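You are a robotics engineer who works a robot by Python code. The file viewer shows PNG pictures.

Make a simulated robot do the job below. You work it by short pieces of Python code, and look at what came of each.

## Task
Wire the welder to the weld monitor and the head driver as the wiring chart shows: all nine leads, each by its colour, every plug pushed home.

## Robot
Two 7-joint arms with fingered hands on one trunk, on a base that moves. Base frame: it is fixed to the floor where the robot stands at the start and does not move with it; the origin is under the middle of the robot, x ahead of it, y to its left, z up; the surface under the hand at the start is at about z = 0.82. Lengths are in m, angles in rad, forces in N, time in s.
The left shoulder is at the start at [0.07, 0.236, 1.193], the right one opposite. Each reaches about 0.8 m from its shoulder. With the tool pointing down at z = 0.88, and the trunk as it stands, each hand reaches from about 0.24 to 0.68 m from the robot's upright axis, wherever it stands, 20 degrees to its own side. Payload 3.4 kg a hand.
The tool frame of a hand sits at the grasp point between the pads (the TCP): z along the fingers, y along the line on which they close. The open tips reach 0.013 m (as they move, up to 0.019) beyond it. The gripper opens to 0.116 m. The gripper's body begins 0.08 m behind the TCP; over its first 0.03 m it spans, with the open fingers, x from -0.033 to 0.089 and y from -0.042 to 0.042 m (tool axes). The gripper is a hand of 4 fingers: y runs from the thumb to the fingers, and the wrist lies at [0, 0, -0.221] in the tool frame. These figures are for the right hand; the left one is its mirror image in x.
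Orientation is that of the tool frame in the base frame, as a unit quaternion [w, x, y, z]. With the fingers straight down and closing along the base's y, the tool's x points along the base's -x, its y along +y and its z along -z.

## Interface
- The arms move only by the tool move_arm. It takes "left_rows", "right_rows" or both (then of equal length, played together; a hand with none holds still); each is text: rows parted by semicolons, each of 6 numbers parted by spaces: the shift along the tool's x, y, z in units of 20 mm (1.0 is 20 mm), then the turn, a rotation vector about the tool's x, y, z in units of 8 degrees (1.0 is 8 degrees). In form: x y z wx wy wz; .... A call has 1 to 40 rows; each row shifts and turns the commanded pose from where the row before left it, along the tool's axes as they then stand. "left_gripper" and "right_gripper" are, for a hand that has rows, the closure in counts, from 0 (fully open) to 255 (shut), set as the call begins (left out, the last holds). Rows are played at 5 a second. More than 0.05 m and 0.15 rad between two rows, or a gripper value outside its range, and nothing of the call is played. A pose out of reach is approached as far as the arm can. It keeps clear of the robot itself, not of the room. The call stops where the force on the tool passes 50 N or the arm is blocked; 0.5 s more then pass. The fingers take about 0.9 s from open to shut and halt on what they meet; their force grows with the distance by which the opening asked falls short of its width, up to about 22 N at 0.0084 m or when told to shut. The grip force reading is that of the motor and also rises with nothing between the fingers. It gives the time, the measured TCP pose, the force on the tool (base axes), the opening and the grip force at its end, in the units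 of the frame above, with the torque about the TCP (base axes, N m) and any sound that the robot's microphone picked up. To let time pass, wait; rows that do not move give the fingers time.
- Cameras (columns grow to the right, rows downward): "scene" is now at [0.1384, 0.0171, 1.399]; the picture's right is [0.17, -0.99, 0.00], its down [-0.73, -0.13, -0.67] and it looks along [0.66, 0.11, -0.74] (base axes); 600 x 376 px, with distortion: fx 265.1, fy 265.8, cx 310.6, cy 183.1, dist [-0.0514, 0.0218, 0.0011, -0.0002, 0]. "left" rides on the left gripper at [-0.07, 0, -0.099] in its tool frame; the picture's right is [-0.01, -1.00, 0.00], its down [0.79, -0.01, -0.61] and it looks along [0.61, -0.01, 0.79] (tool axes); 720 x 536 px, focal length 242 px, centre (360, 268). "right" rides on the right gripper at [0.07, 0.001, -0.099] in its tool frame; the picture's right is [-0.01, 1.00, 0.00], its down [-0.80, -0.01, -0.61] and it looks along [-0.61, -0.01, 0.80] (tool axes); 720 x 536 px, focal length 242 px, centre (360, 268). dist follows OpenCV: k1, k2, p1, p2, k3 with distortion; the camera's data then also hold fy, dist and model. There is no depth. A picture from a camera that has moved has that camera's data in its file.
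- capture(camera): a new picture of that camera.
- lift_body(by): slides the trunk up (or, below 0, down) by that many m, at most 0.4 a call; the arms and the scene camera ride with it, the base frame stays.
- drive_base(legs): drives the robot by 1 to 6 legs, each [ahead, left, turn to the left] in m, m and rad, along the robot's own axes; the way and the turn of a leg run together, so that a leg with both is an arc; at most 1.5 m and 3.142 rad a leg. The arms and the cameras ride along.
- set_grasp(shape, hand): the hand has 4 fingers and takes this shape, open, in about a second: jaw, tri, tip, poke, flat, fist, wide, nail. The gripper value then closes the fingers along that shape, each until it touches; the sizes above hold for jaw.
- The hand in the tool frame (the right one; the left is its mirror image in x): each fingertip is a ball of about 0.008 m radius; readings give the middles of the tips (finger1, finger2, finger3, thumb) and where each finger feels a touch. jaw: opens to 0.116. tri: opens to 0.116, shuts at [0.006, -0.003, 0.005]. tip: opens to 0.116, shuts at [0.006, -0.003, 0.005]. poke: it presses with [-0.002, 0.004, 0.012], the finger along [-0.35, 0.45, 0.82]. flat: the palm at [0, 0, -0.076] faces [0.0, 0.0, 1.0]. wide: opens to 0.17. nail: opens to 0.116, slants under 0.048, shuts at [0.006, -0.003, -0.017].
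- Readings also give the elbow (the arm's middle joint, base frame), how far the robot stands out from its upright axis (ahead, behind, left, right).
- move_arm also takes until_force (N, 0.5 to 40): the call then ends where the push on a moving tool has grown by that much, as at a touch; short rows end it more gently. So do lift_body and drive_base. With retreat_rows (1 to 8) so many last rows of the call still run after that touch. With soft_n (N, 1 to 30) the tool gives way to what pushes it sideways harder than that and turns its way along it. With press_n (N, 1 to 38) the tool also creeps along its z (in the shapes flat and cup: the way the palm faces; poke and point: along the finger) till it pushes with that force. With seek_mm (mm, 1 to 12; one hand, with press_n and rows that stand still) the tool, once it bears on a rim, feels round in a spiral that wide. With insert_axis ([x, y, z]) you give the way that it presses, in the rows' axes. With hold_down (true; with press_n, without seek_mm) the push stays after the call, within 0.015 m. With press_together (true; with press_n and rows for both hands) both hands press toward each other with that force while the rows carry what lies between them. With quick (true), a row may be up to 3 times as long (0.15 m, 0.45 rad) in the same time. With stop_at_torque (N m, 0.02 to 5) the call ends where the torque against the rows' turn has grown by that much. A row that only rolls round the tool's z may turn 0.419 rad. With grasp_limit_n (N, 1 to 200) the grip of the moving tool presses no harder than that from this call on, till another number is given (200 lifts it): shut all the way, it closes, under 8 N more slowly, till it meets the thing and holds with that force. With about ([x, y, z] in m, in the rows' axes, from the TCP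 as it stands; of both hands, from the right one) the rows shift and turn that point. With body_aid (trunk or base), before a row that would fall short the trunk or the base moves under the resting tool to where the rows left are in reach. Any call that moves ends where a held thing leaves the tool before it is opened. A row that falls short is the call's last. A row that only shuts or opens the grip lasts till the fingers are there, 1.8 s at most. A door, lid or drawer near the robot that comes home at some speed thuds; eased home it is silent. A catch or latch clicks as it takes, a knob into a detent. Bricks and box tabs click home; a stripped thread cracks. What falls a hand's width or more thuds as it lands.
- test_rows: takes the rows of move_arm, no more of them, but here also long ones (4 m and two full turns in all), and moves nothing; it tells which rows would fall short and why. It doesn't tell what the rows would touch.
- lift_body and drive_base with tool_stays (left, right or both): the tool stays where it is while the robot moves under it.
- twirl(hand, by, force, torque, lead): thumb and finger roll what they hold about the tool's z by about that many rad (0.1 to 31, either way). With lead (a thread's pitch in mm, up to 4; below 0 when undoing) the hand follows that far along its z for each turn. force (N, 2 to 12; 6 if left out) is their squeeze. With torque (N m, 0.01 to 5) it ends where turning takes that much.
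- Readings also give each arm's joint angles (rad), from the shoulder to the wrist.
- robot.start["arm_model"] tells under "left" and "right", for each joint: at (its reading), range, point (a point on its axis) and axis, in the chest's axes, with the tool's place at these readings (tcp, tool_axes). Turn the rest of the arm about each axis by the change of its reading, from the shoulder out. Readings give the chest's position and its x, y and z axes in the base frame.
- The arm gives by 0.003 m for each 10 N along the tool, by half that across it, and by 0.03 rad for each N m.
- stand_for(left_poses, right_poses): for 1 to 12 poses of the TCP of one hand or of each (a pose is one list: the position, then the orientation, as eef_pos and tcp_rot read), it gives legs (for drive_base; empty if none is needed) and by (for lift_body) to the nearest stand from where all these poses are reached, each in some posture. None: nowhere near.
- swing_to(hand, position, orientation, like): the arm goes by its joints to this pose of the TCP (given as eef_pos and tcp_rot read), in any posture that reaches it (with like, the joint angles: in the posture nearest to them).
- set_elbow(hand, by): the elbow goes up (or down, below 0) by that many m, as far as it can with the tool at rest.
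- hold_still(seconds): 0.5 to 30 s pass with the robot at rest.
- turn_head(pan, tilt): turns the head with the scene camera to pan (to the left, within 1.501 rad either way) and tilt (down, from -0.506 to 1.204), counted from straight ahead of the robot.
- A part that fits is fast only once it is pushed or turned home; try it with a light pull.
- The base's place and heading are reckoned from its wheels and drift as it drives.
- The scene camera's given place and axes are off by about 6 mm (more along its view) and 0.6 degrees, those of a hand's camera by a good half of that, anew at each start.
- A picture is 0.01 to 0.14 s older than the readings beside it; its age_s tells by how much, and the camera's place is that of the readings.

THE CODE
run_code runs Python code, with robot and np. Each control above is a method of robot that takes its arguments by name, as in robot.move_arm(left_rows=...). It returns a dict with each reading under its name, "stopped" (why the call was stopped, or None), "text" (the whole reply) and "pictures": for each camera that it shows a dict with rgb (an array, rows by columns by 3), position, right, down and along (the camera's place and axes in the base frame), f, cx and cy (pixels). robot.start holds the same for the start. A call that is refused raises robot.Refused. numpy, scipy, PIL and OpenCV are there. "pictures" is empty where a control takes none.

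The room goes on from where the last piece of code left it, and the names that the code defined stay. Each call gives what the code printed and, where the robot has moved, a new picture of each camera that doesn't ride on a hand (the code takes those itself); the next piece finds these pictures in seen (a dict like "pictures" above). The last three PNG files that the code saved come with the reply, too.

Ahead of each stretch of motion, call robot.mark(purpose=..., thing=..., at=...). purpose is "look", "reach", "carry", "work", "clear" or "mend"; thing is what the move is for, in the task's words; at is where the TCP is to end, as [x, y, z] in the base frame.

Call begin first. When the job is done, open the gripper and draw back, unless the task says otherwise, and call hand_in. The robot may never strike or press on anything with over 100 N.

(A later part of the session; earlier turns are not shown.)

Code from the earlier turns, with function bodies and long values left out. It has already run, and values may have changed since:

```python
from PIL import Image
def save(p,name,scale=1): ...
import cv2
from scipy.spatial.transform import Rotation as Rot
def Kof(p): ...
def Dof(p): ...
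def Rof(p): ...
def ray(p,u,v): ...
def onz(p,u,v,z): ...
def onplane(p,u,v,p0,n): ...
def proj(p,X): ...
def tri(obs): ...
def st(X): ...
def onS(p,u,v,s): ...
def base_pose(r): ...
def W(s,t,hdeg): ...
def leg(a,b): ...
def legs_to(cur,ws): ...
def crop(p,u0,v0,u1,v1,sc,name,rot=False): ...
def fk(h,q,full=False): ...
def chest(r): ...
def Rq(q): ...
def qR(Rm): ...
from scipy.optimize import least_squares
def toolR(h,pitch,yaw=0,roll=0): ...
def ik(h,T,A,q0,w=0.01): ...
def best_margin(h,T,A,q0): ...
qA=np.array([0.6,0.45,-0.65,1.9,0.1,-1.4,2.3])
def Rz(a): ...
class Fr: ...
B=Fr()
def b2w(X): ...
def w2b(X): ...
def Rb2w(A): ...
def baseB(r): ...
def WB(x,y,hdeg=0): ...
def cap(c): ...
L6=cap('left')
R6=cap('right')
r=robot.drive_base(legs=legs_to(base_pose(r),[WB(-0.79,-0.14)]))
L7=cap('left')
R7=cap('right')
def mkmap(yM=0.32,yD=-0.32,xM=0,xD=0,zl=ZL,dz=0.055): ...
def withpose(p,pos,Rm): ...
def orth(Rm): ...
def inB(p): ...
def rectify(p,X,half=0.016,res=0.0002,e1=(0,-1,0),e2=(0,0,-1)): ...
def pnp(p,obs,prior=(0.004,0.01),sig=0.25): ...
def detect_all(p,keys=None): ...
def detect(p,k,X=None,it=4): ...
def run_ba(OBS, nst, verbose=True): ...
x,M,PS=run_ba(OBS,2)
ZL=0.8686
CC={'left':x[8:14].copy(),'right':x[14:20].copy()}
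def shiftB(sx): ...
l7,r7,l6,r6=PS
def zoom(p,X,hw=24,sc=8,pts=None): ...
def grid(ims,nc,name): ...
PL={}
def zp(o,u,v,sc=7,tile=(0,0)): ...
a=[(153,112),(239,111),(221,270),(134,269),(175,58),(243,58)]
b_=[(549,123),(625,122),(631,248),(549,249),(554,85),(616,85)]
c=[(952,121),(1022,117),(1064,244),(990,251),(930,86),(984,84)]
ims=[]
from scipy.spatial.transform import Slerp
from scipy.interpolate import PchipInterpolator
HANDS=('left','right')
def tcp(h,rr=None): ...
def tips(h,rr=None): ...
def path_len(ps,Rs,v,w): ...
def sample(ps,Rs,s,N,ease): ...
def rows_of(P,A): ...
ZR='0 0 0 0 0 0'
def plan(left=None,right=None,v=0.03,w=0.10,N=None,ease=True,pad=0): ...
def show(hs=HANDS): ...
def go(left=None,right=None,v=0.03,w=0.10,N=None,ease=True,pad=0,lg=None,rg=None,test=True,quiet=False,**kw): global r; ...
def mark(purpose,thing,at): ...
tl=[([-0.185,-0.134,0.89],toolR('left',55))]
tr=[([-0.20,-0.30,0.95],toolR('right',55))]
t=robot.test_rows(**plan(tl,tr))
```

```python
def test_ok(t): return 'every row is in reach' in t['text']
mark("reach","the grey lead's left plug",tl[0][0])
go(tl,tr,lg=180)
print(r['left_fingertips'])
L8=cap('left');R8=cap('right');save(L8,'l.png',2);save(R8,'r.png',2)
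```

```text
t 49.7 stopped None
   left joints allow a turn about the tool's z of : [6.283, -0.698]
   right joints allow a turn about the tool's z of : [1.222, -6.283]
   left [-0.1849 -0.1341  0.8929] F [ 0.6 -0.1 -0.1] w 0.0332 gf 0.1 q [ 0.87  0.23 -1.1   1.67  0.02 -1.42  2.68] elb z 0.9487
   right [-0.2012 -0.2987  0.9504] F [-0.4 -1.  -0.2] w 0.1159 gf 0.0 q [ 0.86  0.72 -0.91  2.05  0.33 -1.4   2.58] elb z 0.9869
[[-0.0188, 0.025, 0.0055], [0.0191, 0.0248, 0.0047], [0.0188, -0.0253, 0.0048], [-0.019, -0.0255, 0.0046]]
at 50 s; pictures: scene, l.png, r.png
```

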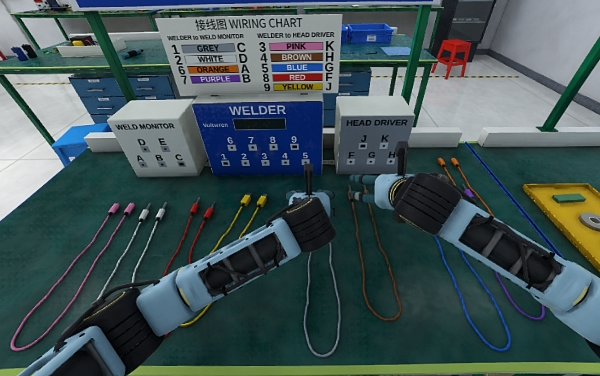

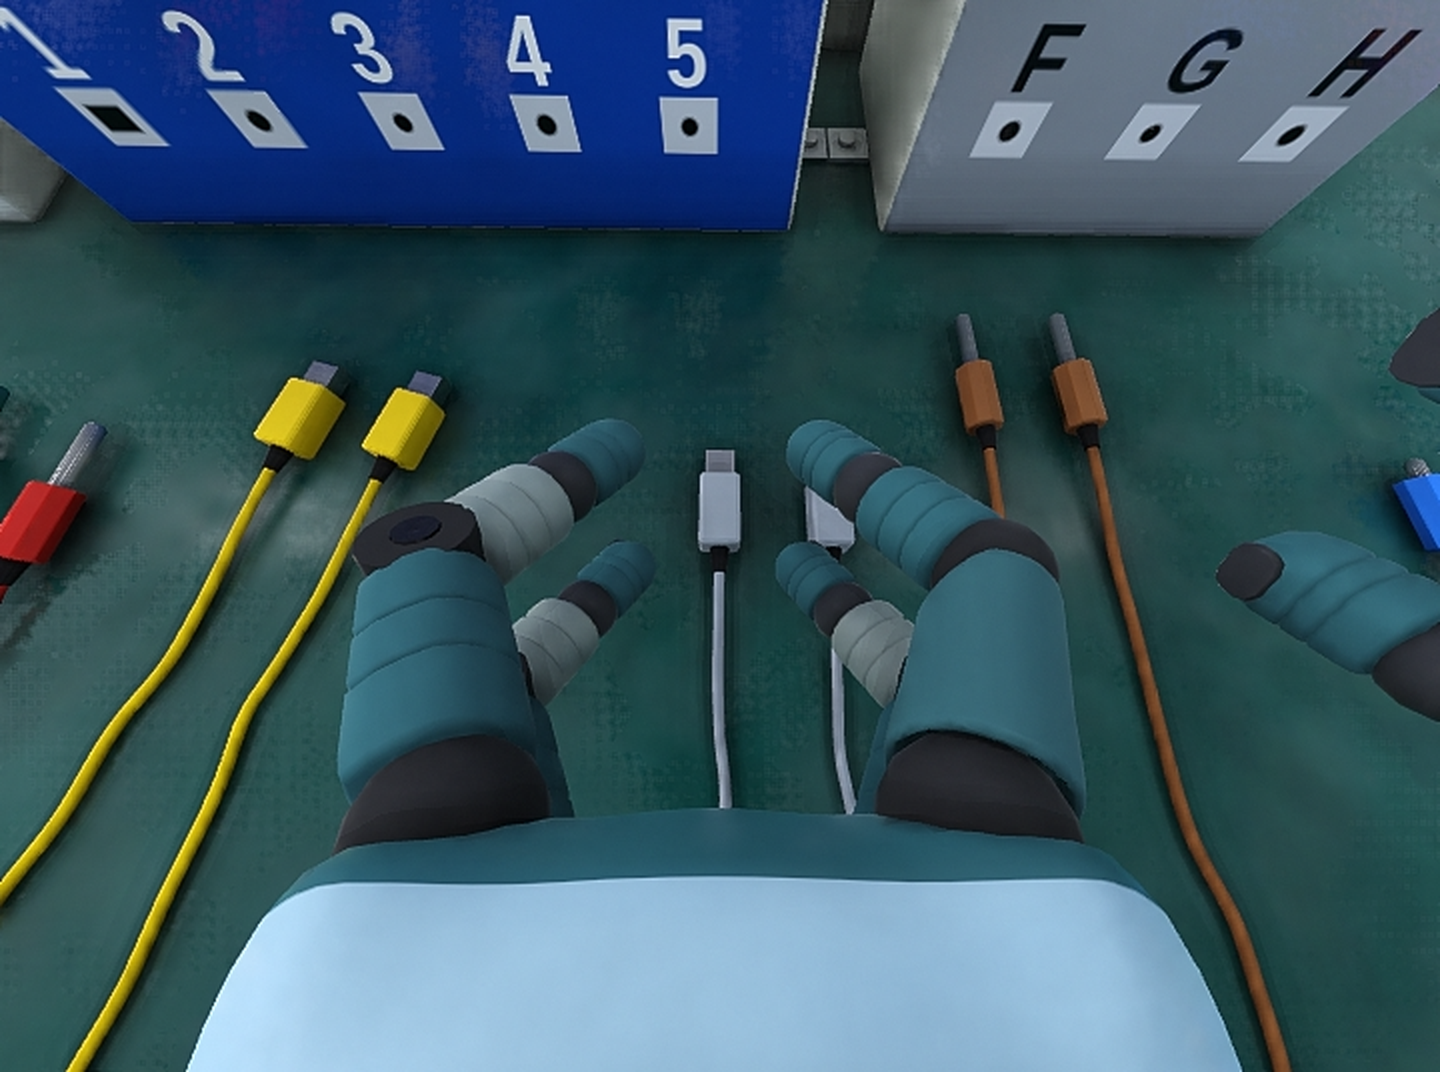

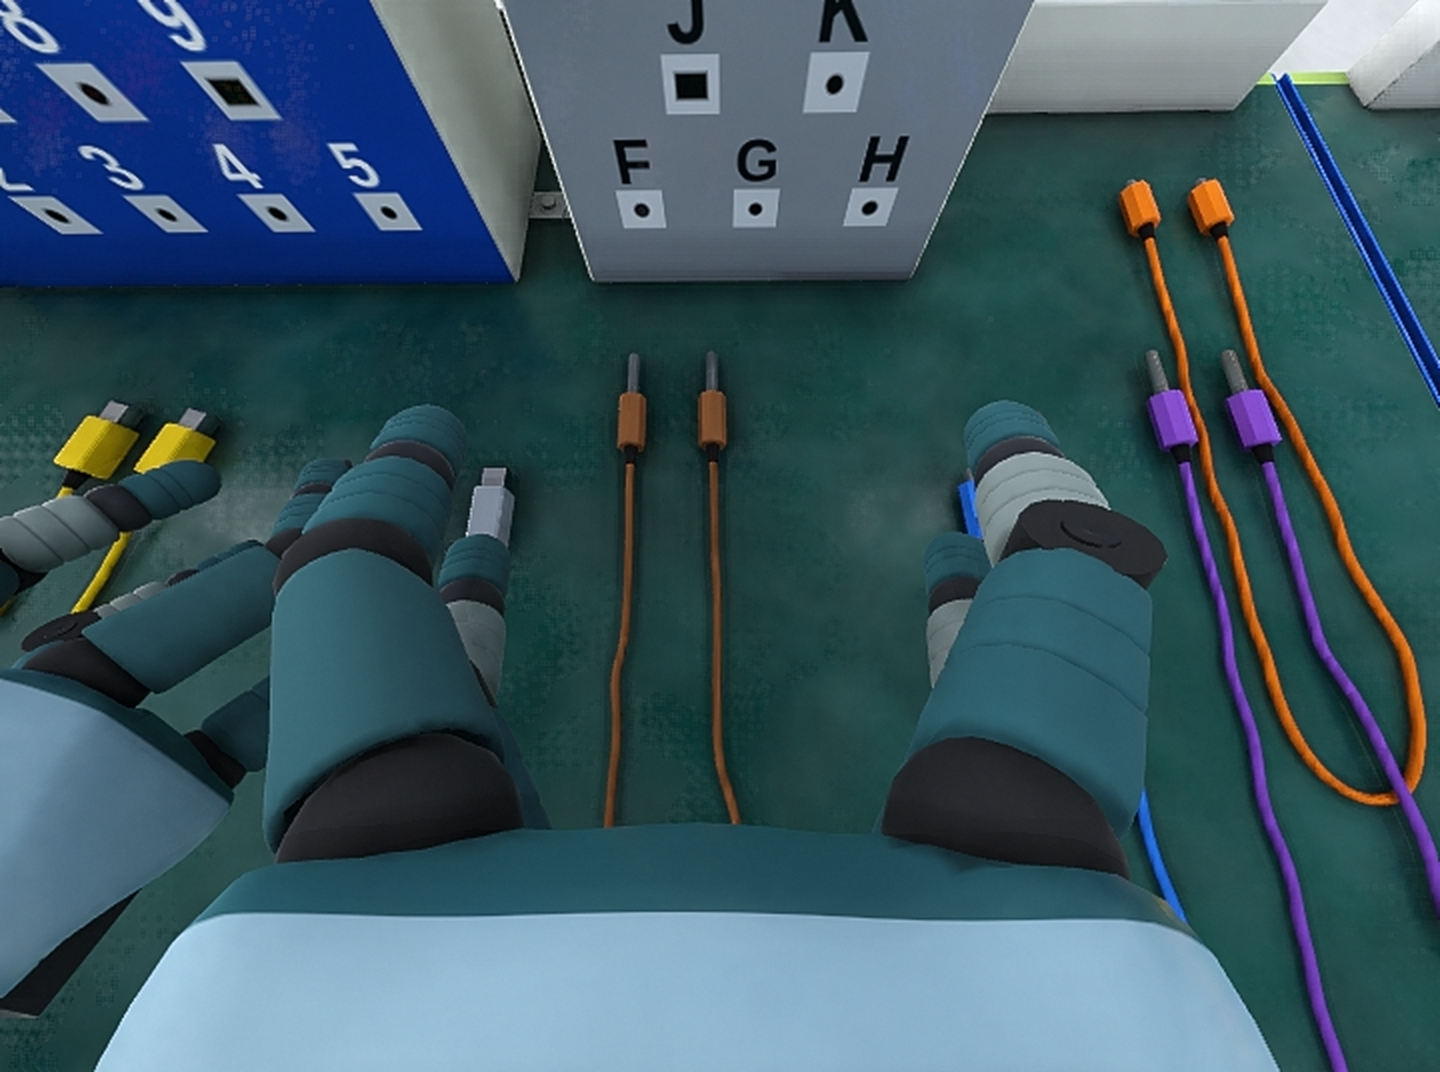

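```python
def camB(p):
    pb=inB(p); c=CC[p['cam']]; R0=Rof(pb)
    return withpose(pb,pb['position']+R0@c[:3],R0@Rot.from_rotvec(c[3:]).as_matrix())
def loc(p,verbose=True,prior=(0.002,0.004)):
    q0=camB(p); q=q0; D={}
    for it in range(2):
        D=detect_all(q)
        if len(D)<2: 
            if verbose: print(p['cam'],'no sockets'); 
            q=dict(q0); q['nsock']=0; return q
        ob={k:d['uv'] for k,d in D.items()}
        q,x,e=pnp(q0,ob,prior,0.08)
        good={k:ob[k] for k,ee in zip(ob,e) if np.abs(ee).max()<0.35}
        if 2<=len(good)<len(ob): q,x,e=pnp(q0,good,prior,0.08); ob=good
    if verbose: print(p['cam'],'loc',''.join(ob),'d',x[:3]*1000,'mm',np.degrees(x[3:]).round(2),'deg res',round(e.std(),3))
    q['nsock']=len(ob); q['ob']=ob; return q
l8=loc(L8); r8=loc(R8)
# camera in tool frame
CT={}
for h,ps in(('left',(L6,L7,L8)),('right',(R6,R7,R8))):
    pos=np.mean([p[h+'_R'].T@(p['position']-p[h+'_T']) for p in ps],0); Rm=Rot.from_matrix([p[h+'_R'].T@orth(Rof(p)) for p in ps]).mean().as_matrix()
    print(h,pos,Rm)
    c=CC[h]; CT[h]=(pos+Rm@c[:3],Rm@Rot.from_rotvec(c[3:]).as_matrix())
def inTool(p): return withpose(p,*CT[p['cam']])
pt=inTool(L8); print(proj(pt,tips('left'))*2+.5)
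im1,_,_,_=rectify(pt,np.array([-0.019,0,-0.035]),0.07,0.00016,(0,-1,0),(0,0,-1))
im1=im1.astype('uint8').copy()
for g in np.arange(-0.06,0.061,0.01):
    k=int(round((g+0.07)/0.00016)); cv2.line(im1,(k,0),(k,875),(255,255,0),1); cv2.putText(im1,'%d'%round(-g*1000),(k+2,12),0,0.45,(255,255,255),1)
for z in np.arange(-0.10,0.031,0.01):
    k=int(round((0.07-(z+0.035))/0.00016)); cv2.line(im1,(0,k),(875,k),(255,255,0),1); cv2.putText(im1,'%d'%round(z*1000),(2,k-2),0,0.45,(255,255,255),1)
Image.fromarray(im1).save('c1.png')
```

```text
left loc 12345FGH d [-1.5934  0.7072  1.5225] mm [ 0.   -0.02  0.01] deg res 0.022
right loc 234589FGHJK d [-1.1189  0.5629 -0.9657] mm [0.02 0.02 0.09] deg res 0.043
left [-0.0706  0.0002 -0.0982] [[-0.0089  0.7945  0.6072]
 [-1.     -0.0075 -0.0048]
 [ 0.0007 -0.6072  0.7945]]
right [ 0.07    0.0012 -0.0986] [[-0.0095 -0.7946 -0.6071]
 [ 1.     -0.0085 -0.0045]
 [-0.0016 -0.6071  0.7946]]
[[614.205  448.2189]
 [630.7029 569.3492]
 [805.3214 569.1203]
 [824.5072 450.6329]]
at 50 s; pictures: c1.png
```

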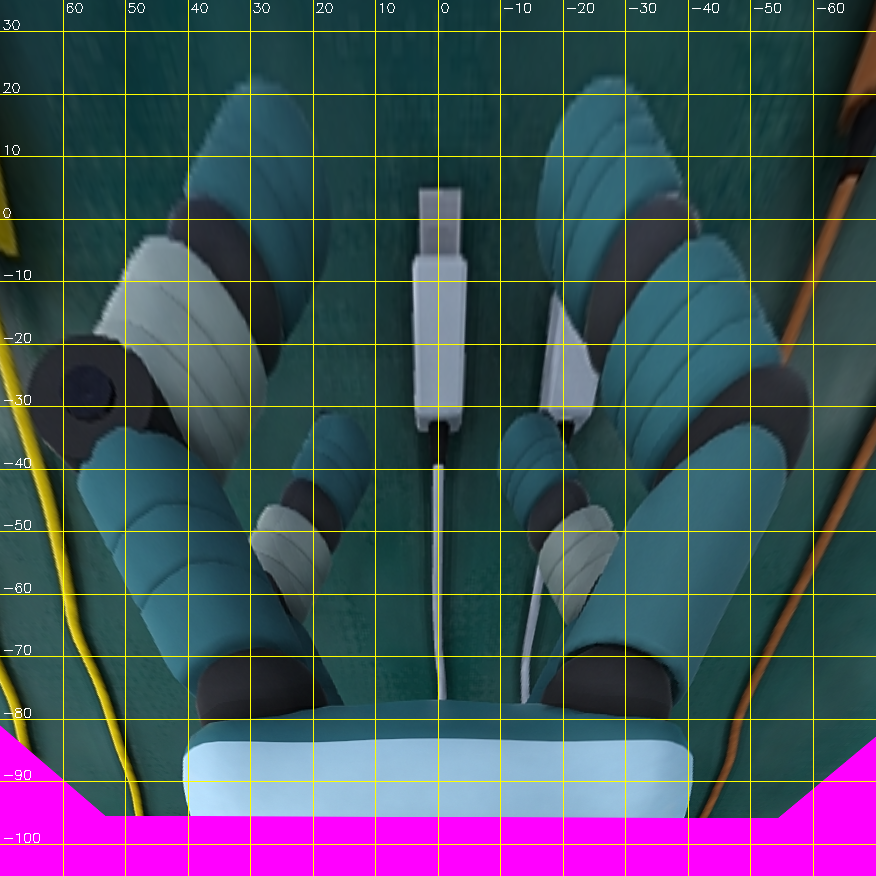

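```python
GP={'left':np.array([0.019,0,0.005]),'right':np.array([-0.019,0,0.005])}
def atG(h,G,A): return (np.array(G,float)-A@GP[h],A)
def follow(h,wps,q=None,dz=0,steps=12):
    cp,cR=chest(r); cp=cp+[0,0,dz]; q=np.array(r[h+'_joint angles']) if q is None else q
    T,A=tcp(h); T=T+[0,0,dz]
    for T1,A1 in wps:
        P,As=sample([T,np.array(T1)],[A,A1],np.array([0,1.]),steps,False)
        for p_,a_ in zip(P[1:],As[1:]): q,e=ik(h,cR.T@(b2w(p_)-cp),cR.T@Rb2w(a_),q,0.03)
        T,A=np.array(T1),A1; pts=fk(h,q,True)[2]
        print(h,q.round(2),round(e,4),'elbow',w2b(cR@pts[3]+cp).round(3),'wrist',w2b(cR@pts[5]+cp).round(3))
    return q
for dz in (0,0.06):
    print(dz)
    follow('left',[atG('left',[-0.164,-0.134,0.828],toolR('left',75)),atG('left',[-0.2,-0.03,0.95],toolR('left',75)),atG('left',[-0.2,-0.03,1.2],toolR('left',75))],dz=dz)
    follow('right',[atG('right',[-0.164,-0.178,0.828],toolR('right',75))],dz=dz)
```

```text
0
left [ 0.74  0.23 -1.22  1.48 -0.51 -1.11  3.  ] 0.0 elbow [-0.535  0.127  0.924] wrist [-0.378 -0.134  0.905]
left [ 0.78  0.64 -1.04  2.06 -0.18 -1.27  2.77] 0.0 elbow [-0.551  0.234  0.962] wrist [-0.414 -0.03   1.027]
left [ 1.32  0.44 -0.76  1.96  0.33 -1.64  2.41] 0.0 elbow [-0.473  0.19   1.075] wrist [-0.414 -0.03   1.277]
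right [ 0.73  0.3  -1.22  1.54 -0.49 -1.11  3.  ] 0.0 elbow [-0.536 -0.438  0.924] wrist [-0.378 -0.178  0.905]
0.06
left [ 0.51  0.1  -1.    1.29 -0.8  -0.9   3.  ] 0.0 elbow [-0.577  0.093  0.947] wrist [-0.378 -0.134  0.905]
left [ 0.46  0.51 -0.84  1.97 -0.4  -1.1   2.66] 0.0 elbow [-0.598  0.204  0.963] wrist [-0.414 -0.03   1.027]
left [ 1.    0.34 -0.63  2.06  0.08 -1.61  2.27] 0.0 elbow [-0.491  0.165  1.056] wrist [-0.414 -0.03   1.277]
right [ 0.51  0.18 -1.01  1.36 -0.76 -0.91  3.  ] 0.0 elbow [-0.577 -0.405  0.946] wrist [-0.378 -0.178  0.905]
at 50 s; pictures: none, as the robot has not moved
```

```python
for dz in (0,0.06):
  for y in (0.0,0.05,0.1,0.2):
    q,e,m,el=best_margin('left',np.array([0.62,y,-0.27-dz]),toolR('left',75),qA); print(dz,y,q.round(2),round(e,4),round(m,2),el.round(3),'elbow z',round(1.118+dz+el[2],3))
t=robot.test_rows(**plan([atG('left',[-0.176,-0.134,0.85],toolR('left',75)),atG('left',[-0.164,-0.134,0.828],toolR('left',75))])); print(t['text'])
```

```text
0 0.0 [ 0.36 -0.04 -0.74  1.48 -0.81 -0.88  2.63] 0.0 0.36 [ 0.182  0.204 -0.246] elbow z 0.872
0 0.05 [ 0.28  0.05 -0.64  1.61 -0.73 -0.82  2.53] 0.0 0.45 [ 0.165  0.232 -0.255] elbow z 0.863
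0 0.1 [ 0.22  0.14 -0.54  1.7  -0.62 -0.76  2.44] 0.0 0.54 [ 0.149  0.257 -0.26 ] elbow z 0.858
0 0.2 [ 0.12  0.3  -0.33  1.8  -0.34 -0.63  2.25] 0.0 0.7 [ 0.124  0.307 -0.258] elbow z 0.86
0.06 0.0 [ 0.27 -0.14 -0.62  1.29 -1.07 -0.69  2.77] 0.0 0.23 [ 0.16   0.179 -0.251] elbow z 0.927
0.06 0.05 [ 0.2  -0.05 -0.54  1.43 -0.96 -0.62  2.65] 0.0 0.35 [ 0.144  0.205 -0.261] elbow z 0.917
0.06 0.1 [ 0.14  0.03 -0.45  1.52 -0.82 -0.56  2.54] 0.0 0.43 [ 0.131  0.231 -0.266] elbow z 0.912
0.06 0.2 [ 0.07  0.21 -0.29  1.63 -0.49 -0.44  2.31] 0.0 0.61 [ 0.113  0.282 -0.266] elbow z 0.912
every row is in reach
left fingertips at the last pose, as now bent (base frame): [[0.6, 0.035, 0.863], [0.61, 0.038, 0.827], [0.594, 0.086, 0.827], [0.585, 0.083, 0.863]]
at 50 s; pictures: scene
```

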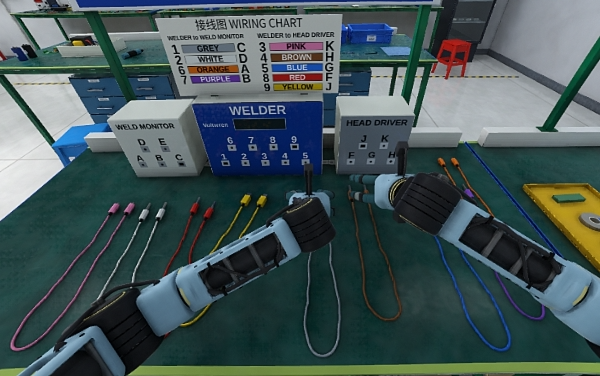

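```python
PITCH=75
AL,AR=toolR('left',PITCH),toolR('right',PITCH)
mark("reach","the grey lead's left plug",[-0.176,-0.134,0.868])
r=robot.lift_body(by=0.04)
go([atG('left',[-0.172,-0.134,0.852],AL)],[atG('right',[-0.20,-0.29,0.89],AR)],lg=192,rg=192)
print(r['left_fingertips'],r['right_fingertips'],r['chest position'])
L9=cap('left');R9=cap('right');save(L9,'l.png',2);save(R9,'r.png',2)
l9=loc(L9);r9=loc(R9)
```

```text
t 52.1 stopped None
   left joints allow a turn about the tool's z of : [6.283, -0.349]
   right joints allow a turn about the tool's z of : [1.222, -6.283]
   left [-0.1729 -0.1338  0.8724] F [-0.   0.9 -0.3] w 0.0275 gf 0.1 q [ 0.6   0.2  -1.11  1.5  -0.63 -1.06  2.94] elb z 0.9413
   right [-0.2    -0.2886  0.9105] F [ 0.1  0.2 -0.5] w 0.0356 gf 0.0 q [ 0.45  0.65 -0.92  1.96 -0.44 -1.02  2.84] elb z 0.9578
[[-0.0186, 0.022, 0.0051], [0.019, 0.0218, 0.0053], [0.0193, -0.0221, 0.0046], [-0.0191, -0.0221, 0.0049]] [[0.0175, 0.0287, 0.0046], [-0.0189, 0.0289, 0.0046], [-0.0195, -0.0295, 0.0048], [0.0194, -0.0262, 0.0052]] [1.1916, 0.2632, 1.157]
left loc 123456789FGHJK d [-1.0435  1.3497  0.3862] mm [-0.03  0.08  0.05] deg res 0.058
right loc 234589FGHJK d [ 0.4297  0.663  -0.1176] mm [ 0.01 -0.    0.01] deg res 0.043
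at 52 s; pictures: scene, l.png, r.png
```

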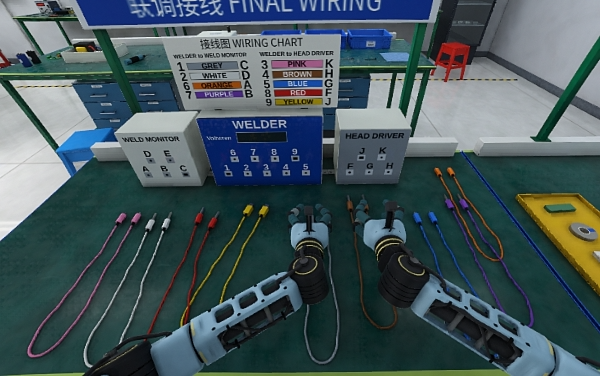

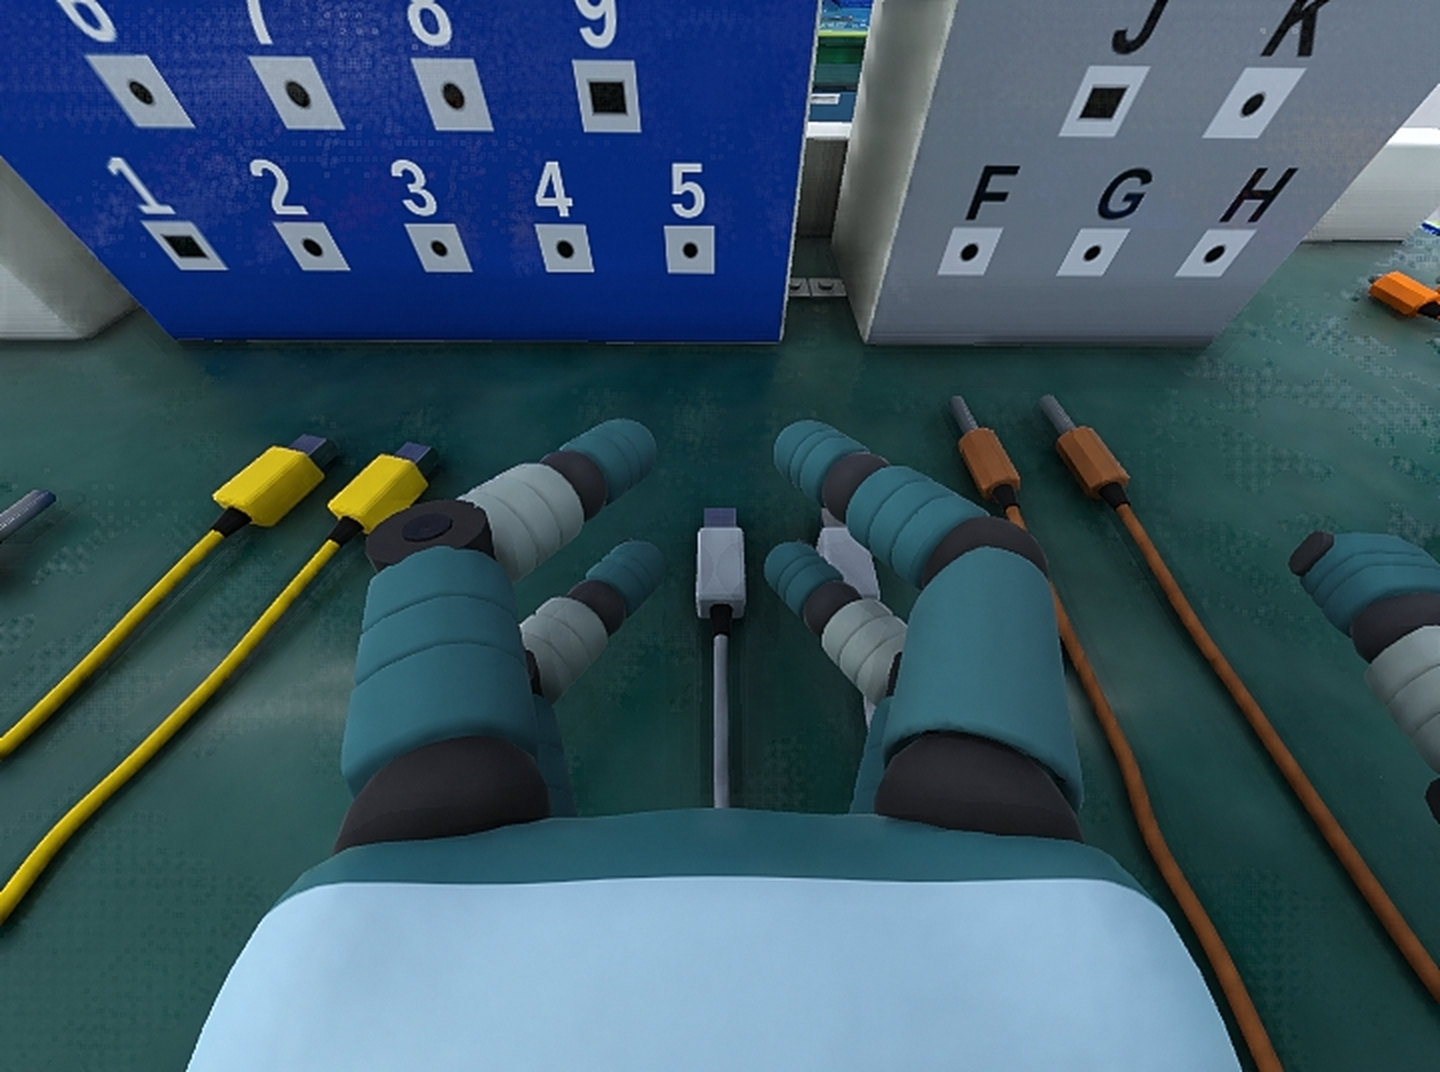

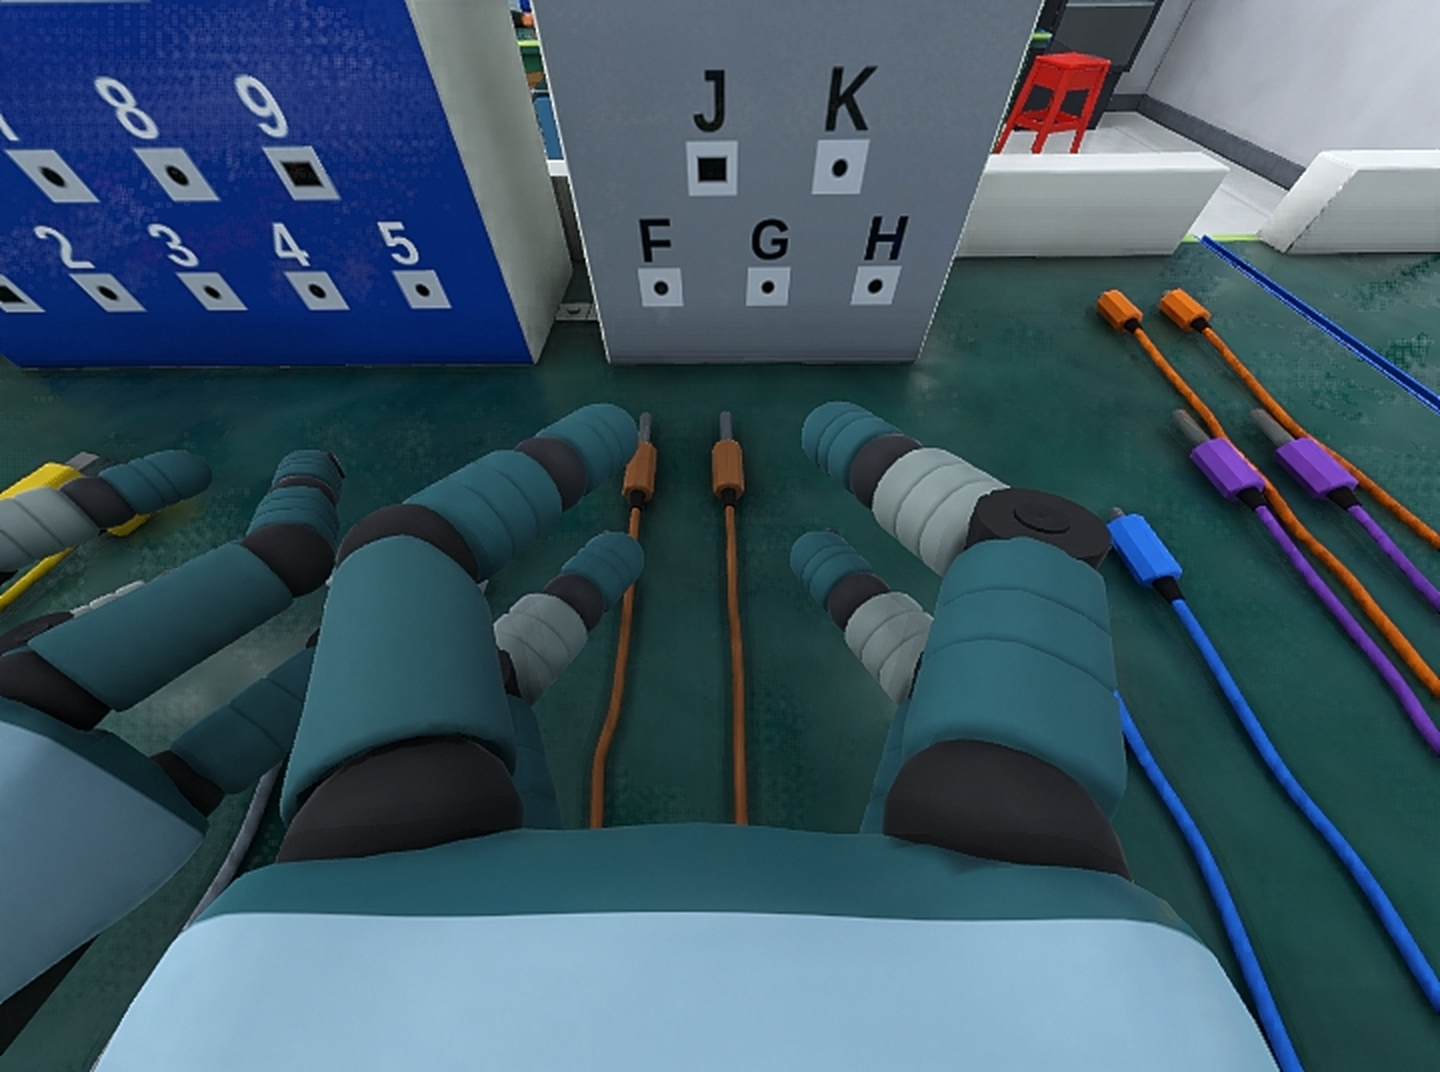

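```python
def prism(x0,x1,poly0,poly1=None):
    poly1=poly0 if poly1 is None else poly1; n_=len(poly0)
    V=np.array([[x0,*a] for a in poly0]+[[x1,*a] for a in poly1],float)
    F=[list(range(n_))[::-1],list(range(n_,2*n_))]+[[i,(i+1)%n_,n_+(i+1)%n_,n_+i] for i in range(n_)]
    return V,F
def rect(w,h): return [(w/2,-h/2),(w/2,h/2),(-w/2,h/2),(-w/2,-h/2)]
def ngon(R_,n_,ph=0): return [(R_*np.cos(ph+2*np.pi*i/n_),R_*np.sin(ph+2*np.pi*i/n_)) for i in range(n_)]
DIM={'rj':dict(L=.030,w=.016,h=.0135,tl=.012,tw=.012,th=.008),'jack':dict(L=.030,R=.008,tl=.028,tr=.00318),'dc':dict(L=.030,R=.008,tl=.010,tr=.00275)}
def model(kind,d=None):
    d=d or DIM[kind]
    if kind=='rj': return [(*prism(-d['L'],0,rect(d['w'],d['h'])),True),(*prism(0,d['tl'],rect(d['tw'],d['th'])),True)]
    return [(*prism(-d['L'],0,ngon(d['R'],6)),True),(*prism(0,d['tl'],ngon(d['tr'],16)),False)]
BOOT=prism(-.039,-.030,ngon(.0025,8),ngon(.0042,8))
def planes(V,F):
    N=np.array([np.cross(V[f[1]]-V[f[0]],V[f[2]]-V[f[1]]) for f in F]); N/=np.linalg.norm(N,axis=1)[:,None]
    return N,np.array([N[i]@V[f[0]] for i,f in enumerate(F)])
def hidden(P,c,V,F,eps=2e-5):
    N,d=planes(V,F); D=c-P; num=(d-eps)[None]-P@N.T; den=D@N.T
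    with np.errstate(divide='ignore',invalid='ignore'): t=num/den
    t1=np.where(den>0,t,np.inf).min(1); t0=np.where(den<0,t,-np.inf).max(1)
    return (np.maximum(t0,0)<np.minimum(t1,1))
def edge_pts(parts,c,step=0.0012,creases=True):
    P=[];Tn=[];ID=[]
    for ip,(V,F,cre) in enumerate(parts):
        N,d=planes(V,F); vis=(N@c-d)>0; E={}
        for i,f in enumerate(F):
            for a,b_ in zip(f,f[1:]+f[:1]): E.setdefault((min(a,b_),max(a,b_)),[]).append(i)
        for (a,b_),fs in E.items():
            nv=vis[fs].sum()
            if nv==1 or (nv==2 and cre and creases):
                ln=np.linalg.norm(V[a]-V[b_]); m=max(1,int(ln/step)); 
                for u in (np.arange(m)+.5)/m:
                    if ln>0.004 and min(u,1-u)*ln<0.0009: continue
                    P.append(V[a]+u*(V[b_]-V[a]));Tn.append((V[b_]-V[a])/ln);ID.append((ip,a,b_,u,nv))
    P=np.array(P);Tn=np.array(Tn);ID=np.array(ID); ok=np.ones(len(P),bool)
    for ip,(V,F,_) in enumerate(parts+[(*BOOT,0)]): ok&=~(hidden(P,c,V,F)&(ID[:,0]!=ip))
    return P[ok],Tn[ok],ID[ok]
def finger_balls(tp):
    out=[]
    for t in tp:
        sg=np.sign(t[1]); pts=[t,t+[0,sg*0.0085,-0.017],t+[0,sg*0.0215,-0.042],np.array([t[0],sg*0.025,-0.078])]; rs=[.0082,.0088,.011,.012]
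        for i in range(3):
            for u in np.linspace(0,1,7): out.append([*(pts[i]*(1-u)+pts[i+1]*u),rs[i]*(1-u)+rs[i+1]*u])
    return np.array(out)
def tool_of(q):
    pos,Rm=CT[q['cam']]; A=Rof(q)@Rm.T; return q['position']-A@pos,A
def set_occ(q,others=()):
    T,A=tool_of(q); fb=finger_balls(q['tips']); fb[:,:3]=fb[:,:3]@A.T+T; q['own']=fb; q['occ']=np.vstack([fb]+[o['own'] for o in others]); return q
def occluded(q,Pw,margin=0.0008):
    if 'occ' not in q: return np.zeros(len(Pw),bool)
    c=q['position']; D=Pw-c; ln=np.linalg.norm(D,axis=1); D=D/ln[:,None]; C=q['occ'][:,:3]-c
    t=np.clip(D@C.T,0,ln[:,None]); d2=(C**2).sum(1)[None]-2*t*(D@C.T)+t*t
    return (d2<(q['occ'][:,3][None]+margin)**2).any(1)
from scipy.ndimage import map_coordinates
def search(q,uv,nr,rad):
    if 'lin' not in q: q['lin']=cv2.GaussianBlur(q['rgb'].astype(np.float32),(0,0),0.5)
    s_=np.arange(-rad-0.5,rad+0.51,0.125); tg=np.stack([-nr[:,1],nr[:,0]],1); prof=0
    for o in(-0.7,0,0.7):
        pts=uv[:,None]+s_[None,:,None]*nr[:,None]+o*tg[:,None]
        prof=prof+np.stack([map_coordinates(q['lin'][...,c],[pts[...,1],pts[...,0]],order=1,mode='nearest') for c in range(3)],-1)/3
    g=np.linalg.norm(prof[:,8:]-prof[:,:-8],axis=-1); s2=s_[4:-4]
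    i=(g*np.exp(-0.5*(s2/(rad*1.0))**2)).argmax(1); off=np.zeros(len(uv)); gm=g[np.arange(len(uv)),i]
    for k in range(len(uv)):
        m=np.abs(s2-s2[i[k]])<0.76; w=np.clip(g[k][m]-0.6*gm[k],0,None)+1e-9; off[k]=(w*s2[m]).sum()/w.sum()
    return off,gm
def xpose(T,A,x): return T+A@x[:3],A@Rot.from_rotvec(x[3:6]).as_matrix()
def fit_plug(kind,views,T0,A0,sig=(.004,.004,.0003,.02,.01,.15),rads=(4,3,2,1.5,1.5),dims=(),extra=None,start=None):
    sig=np.array(sig,float); x=np.zeros(6+len(dims)); d0=dict(DIM[kind])
    if start is not None: x[:3]=A0.T@(start[0]-T0); x[3:6]=Rot.from_matrix(A0.T@start[1]).as_rotvec()
    def dd(x): return {**d0,**{k:d0[k]+x[6+i] for i,k in enumerate(dims)}}
    def pts(parts,ID): return np.array([parts[int(i)][0][int(a)]*(1-u)+parts[int(i)][0][int(b_)]*u for i,a,b_,u,_ in ID])
    for rad in rads:
        T,A=xpose(T0,A0,x); parts=model(kind,dd(x)); M=[]
        for q in views:
            P,Tn,ID=edge_pts(parts,A.T@(q['position']-T),creases=rad<2.5); Pw=P@A.T+T
            uv=proj(q,Pw); ok=~occluded(q,Pw)&(uv[:,0]>3)&(uv[:,0]<q['rgb'].shape[1]-3)&(uv[:,1]>3)&(uv[:,1]<q['rgb'].shape[0]-3)
            if ok.sum()<4: continue
            tg=proj(q,Pw+1e-4*Tn@A.T)-uv; tg/=np.linalg.norm(tg,axis=1)[:,None]; nr=np.stack([tg[:,1],-tg[:,0]],1)
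            uv,nr,ID,P=uv[ok],nr[ok],ID[ok],P[ok]; off,gm=search(q,uv,nr,rad)
            M.append((q,ID,P,uv+off[:,None]*nr,nr,np.clip((gm-4)/20,0,1)*np.where(ID[:,4]==1,1,0.6)))
        def f(x):
            T,A=xpose(T0,A0,x); parts=model(kind,dd(x)) if dims else None
            o=[w*((proj(q,(pts(parts,ID) if dims else P)@A.T+T)-uv)*nr).sum(1)/(0.25*rad) for q,ID,P,uv,nr,w in M]
            pr=np.r_[x[:6]/sig,x[6:]/0.003]
            if extra is not None: pr=np.r_[pr,extra(T,A)]
            e=np.concatenate(o); e=np.sign(e)*np.sqrt(np.log1p(e*e))
            return np.r_[0.6*e,pr]
        s=least_squares(f,x,x_scale=np.r_[[.001]*3,[.03]*3,[.001]*len(dims)]); x=s.x
    T,A=xpose(T0,A0,x); cov=np.linalg.inv(s.jac.T@s.jac)
    e=np.concatenate([((proj(q,P@A.T+T)-uv)*nr).sum(1)[w>0.5] for q,ID,P,uv,nr,w in M])
    return dict(T=T,A=A,x=x,dims=dd(x),sd=np.sqrt(np.diag(cov)),mad=float(np.median(abs(e))),n=len(e),kind=kind)
def overlay(q,F,hw=45,sc=5,extra=()):
    T,A=F['T'],F['A']; parts=model(F['kind'],F.get('dims')); im,(u0,v0)=zoom(q,T+A@[-0.005,0,0],hw,sc); im=im.copy()
    P,Tn,ID=edge_pts(parts,A.T@(q['position']-T),step=0.0012); Pw=P@A.T+T; Pw=Pw[~occluded(q,Pw,0)]
    for Q,col in[(Pw,(255,0,255))]+[(np.atleast_2d(e),(255,255,0)) for e in extra]:
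        if len(Q)==0: continue
        for u,v in (proj(q,Q)-[u0,v0])*sc+(sc-1)/2: cv2.circle(im,(int(round(u)),int(round(v))),1,col,-1)
    return im
def ypr(A): return Rot.from_matrix(A).as_euler('ZYX',degrees=True).round(2)
def desc(F): return 'T %s ypr %s mad %.2f n %d sd %s'%(F['T'],ypr(F['A']),F['mad'],F['n'],(F['sd'][:6]*[1e3,1e3,1e3,57,57,57]).round(2))
l9['tips']=tips('left'); r9['tips']=tips('right'); set_occ(l9); set_occ(r9)
l8['tips']=np.array([[-0.0188,0.025,0.0055],[0.0191,0.0248,0.0047],[0.0188,-0.0253,0.0048],[-0.019,-0.0255,0.0046]]); set_occ(l8)
F1=fit_plug('rj',[l9,l8,l6,r6],np.array([-0.1435,-0.134,0.827]),np.eye(3),sig=(.004,.004,.002,.02,.01,.15),dims=('L','w','h','tl','tw','th')); print(desc(F1),F1['dims'])
F2=fit_plug('jack',[l9,l8,r8,r9,r7],np.array([-0.0865,-0.2917,0.827]),np.eye(3),sig=(.004,.004,.002,.05,.01,.15),dims=('L','R','tl','tr')); print(desc(F2),F2['dims'])
F3=fit_plug('dc',[r9,r7,l7,r6],np.array([-0.1395,-0.4288,0.827]),np.eye(3),sig=(.004,.004,.002,.05,.01,.15),dims=('L','R','tl','tr')); print(desc(F3),F3['dims'])
grid([overlay(q,F1,40,5) for q in (l9,l8,l6)]+[overlay(q,F2,40,5) for q in (l9,l8,r8)]+[overlay(q,F3,40,5) for q in (r9,r7,l7)],3,'c1.png')
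```

```text
T [-0.1423 -0.1339  0.8265] ypr [-0.01 -0.3  -0.14] mad 0.14 n 483 sd [0.17 0.07 0.17 0.57 0.43 0.18] {'L': np.float64(0.029738228541665232), 'w': np.float64(0.015964263266060107), 'h': np.float64(0.012541311019265618), 'tl': np.float64(0.011459287106278937), 'tw': np.float64(0.011812706802292995), 'th': np.float64(0.007285122396898981)}
T [-0.0863 -0.2914  0.8266] ypr [ 1.37 -0.33  1.8 ] mad 0.17 n 685 sd [0.16 0.05 0.08 0.95 0.23 0.16] {'L': np.float64(0.03033115751385523), 'R': np.float64(0.0077305155397448975), 'tl': np.float64(0.027673887021424263), 'tr': np.float64(0.0030556142219044812)}
T [-0.1394 -0.4282  0.8264] ypr [ 2.66 -0.39 -3.23] mad 0.21 n 364 sd [0.19 0.21 0.21 1.02 0.48 0.57] {'L': np.float64(0.030021495068890854), 'R': np.float64(0.007689098765398817), 'tl': np.float64(0.007695499148049085), 'tr': np.float64(0.0021794386058850723)}
at 52 s; pictures: c1.png
```

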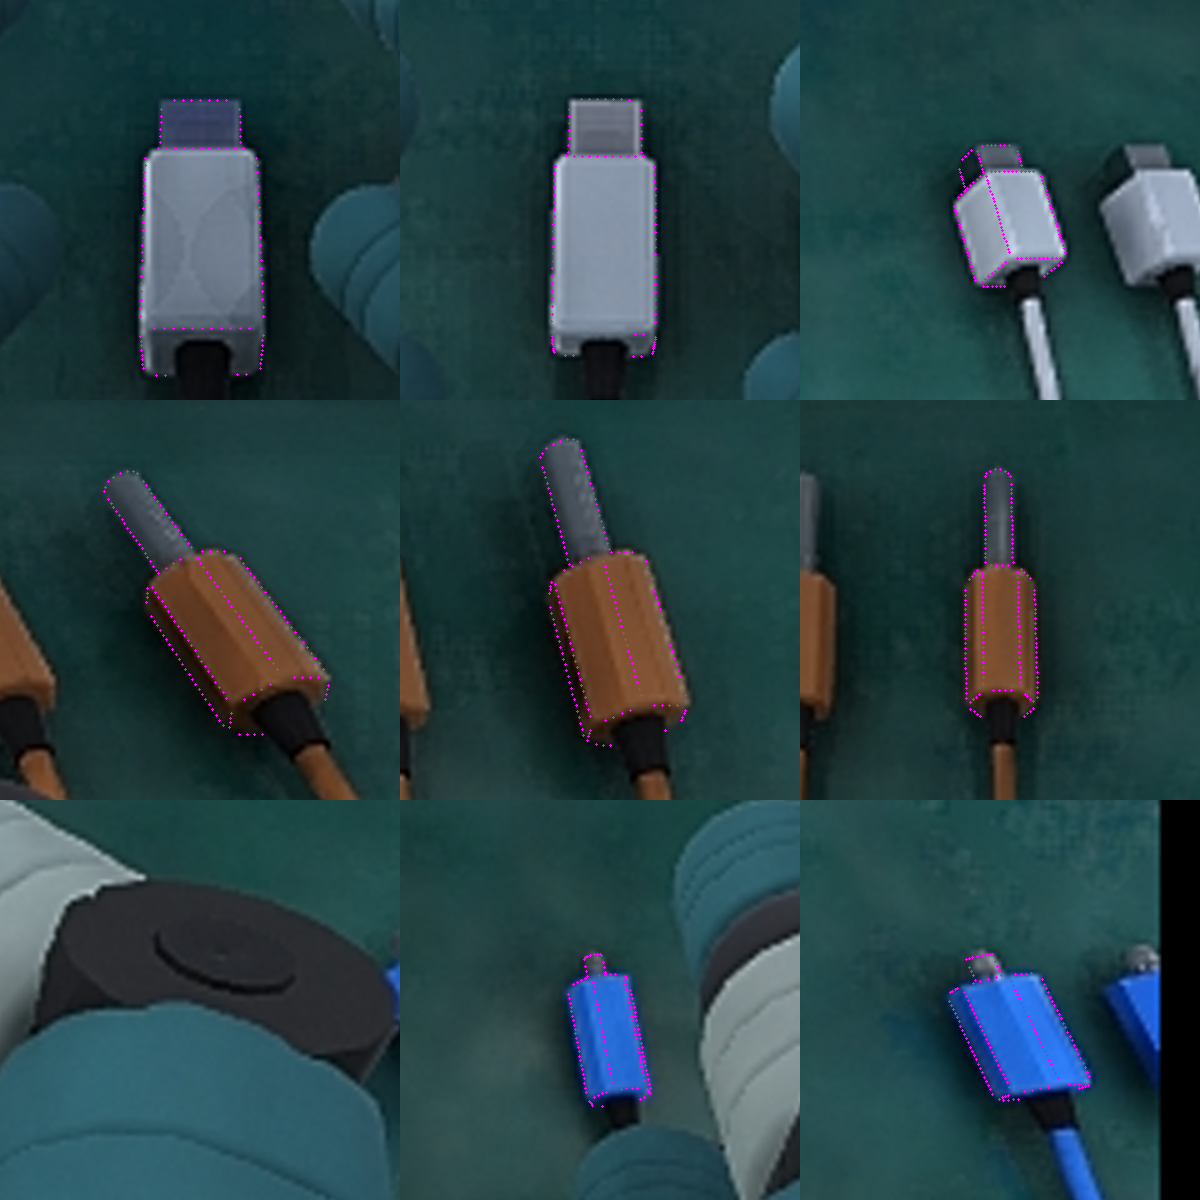

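```python
DIM={'rj':dict(L=.0298,w=.016,h=.0127,tl=.0116,tw=.0118,th=.0075),'jack':dict(L=.0302,R=.00775,tl=.0277,tr=.0031),'dc':dict(L=.0301,R=.00775,tl=.008,tr=.0025)}
VIS={}
def tcp_read(h,rr=None):
    rr=rr or r; return w2b(rr[h+'_eef_pos']),Rz(-B.h)@Rq(rr[h+'_tcp_rot'])
def tcp(h):
    if h in VIS and VIS[h][0]==r['clock']: return VIS[h][1]
    return tcp_read(h)
ALLV=[]
def look(hs=HANDS,verbose=True):
    Q={}
    for h in hs:
        q=loc(cap(h),verbose); q['tips']=tips(h); q['clock']=r['clock']; set_occ(q); Q[h]=q
        if q['nsock']>=3: VIS[h]=(r['clock'],tool_of(q)); ALLV.append(q)
    if len(hs)==2:
        set_occ(Q['left'],[Q['right']]); set_occ(Q['right'],[Q['left']])
    return [Q[h] for h in hs]
def Gof(h): T,A=tcp(h); return T+A@GP[h]
l9,r9=look()
print(tcp('left')[0],tcp_read('left')[0],Gof('left'),ypr(tcp('left')[1]@AL.T))
G=F1['T']+[-0.021,0,0]; G[2]=0.826
mark("reach","the grey lead's left plug",atG('left',G,AL)[0])
go([atG('left',G+[0,0,0.012],AL),atG('left',G,AL)],v=0.005,ease=False,until_force=3)
print(Gof('left'),r['left_fingertips'])
l10,=look(['left']); print(Gof('left')); save(l10,'l.png',2)
```

```text
left loc 123456789FGHJK d [-1.0437  1.3503  0.379 ] mm [-0.03  0.08  0.05] deg res 0.058
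right loc 234589FGHJK d [ 0.4369  0.6694 -0.1095] mm [0.01 0.   0.01] deg res 0.042
[-0.1738 -0.1328  0.8724] [-0.1729 -0.1338  0.8724] [-0.1739 -0.1328  0.8528] [-0.26 -0.07  0.08]
t 54.6 stopped stopped in row 7 (left hand): the force on the tool changed by as much as was asked; the commanded pose now lies on the row's line, as far along as the tool got
   left_touch : [None, [0.0259, 0.0226, 0.0068], [0.0257, -0.0224, 0.0071], None]
   left joints allow a turn about the tool's z of : [6.283, -0.175]
   stopped in row 7 (left hand) : the force on the tool changed by as much as was asked; the commanded pose now lies on the row's line, as far along as the tool got
   left [-0.1607 -0.1335  0.8461] F [0.9 0.1 0.7] w 0.0276 gf 0.1 q [ 0.46  0.07 -0.91  1.37 -0.81 -0.9   2.88] elb z 0.9196
[-0.1608 -0.1335  0.8265] [[-0.0186, 0.022, 0.0051], [0.019, 0.0218, 0.0053], [0.0193, -0.0221, 0.0046], [-0.0191, -0.0221, 0.0049]]
left loc 12345FGH d [-0.1575  1.0516  0.1903] mm [ 0.04 -0.01  0.04] deg res 0.018
[-0.163  -0.1332  0.8267]
at 55 s; pictures: scene, l.png
```

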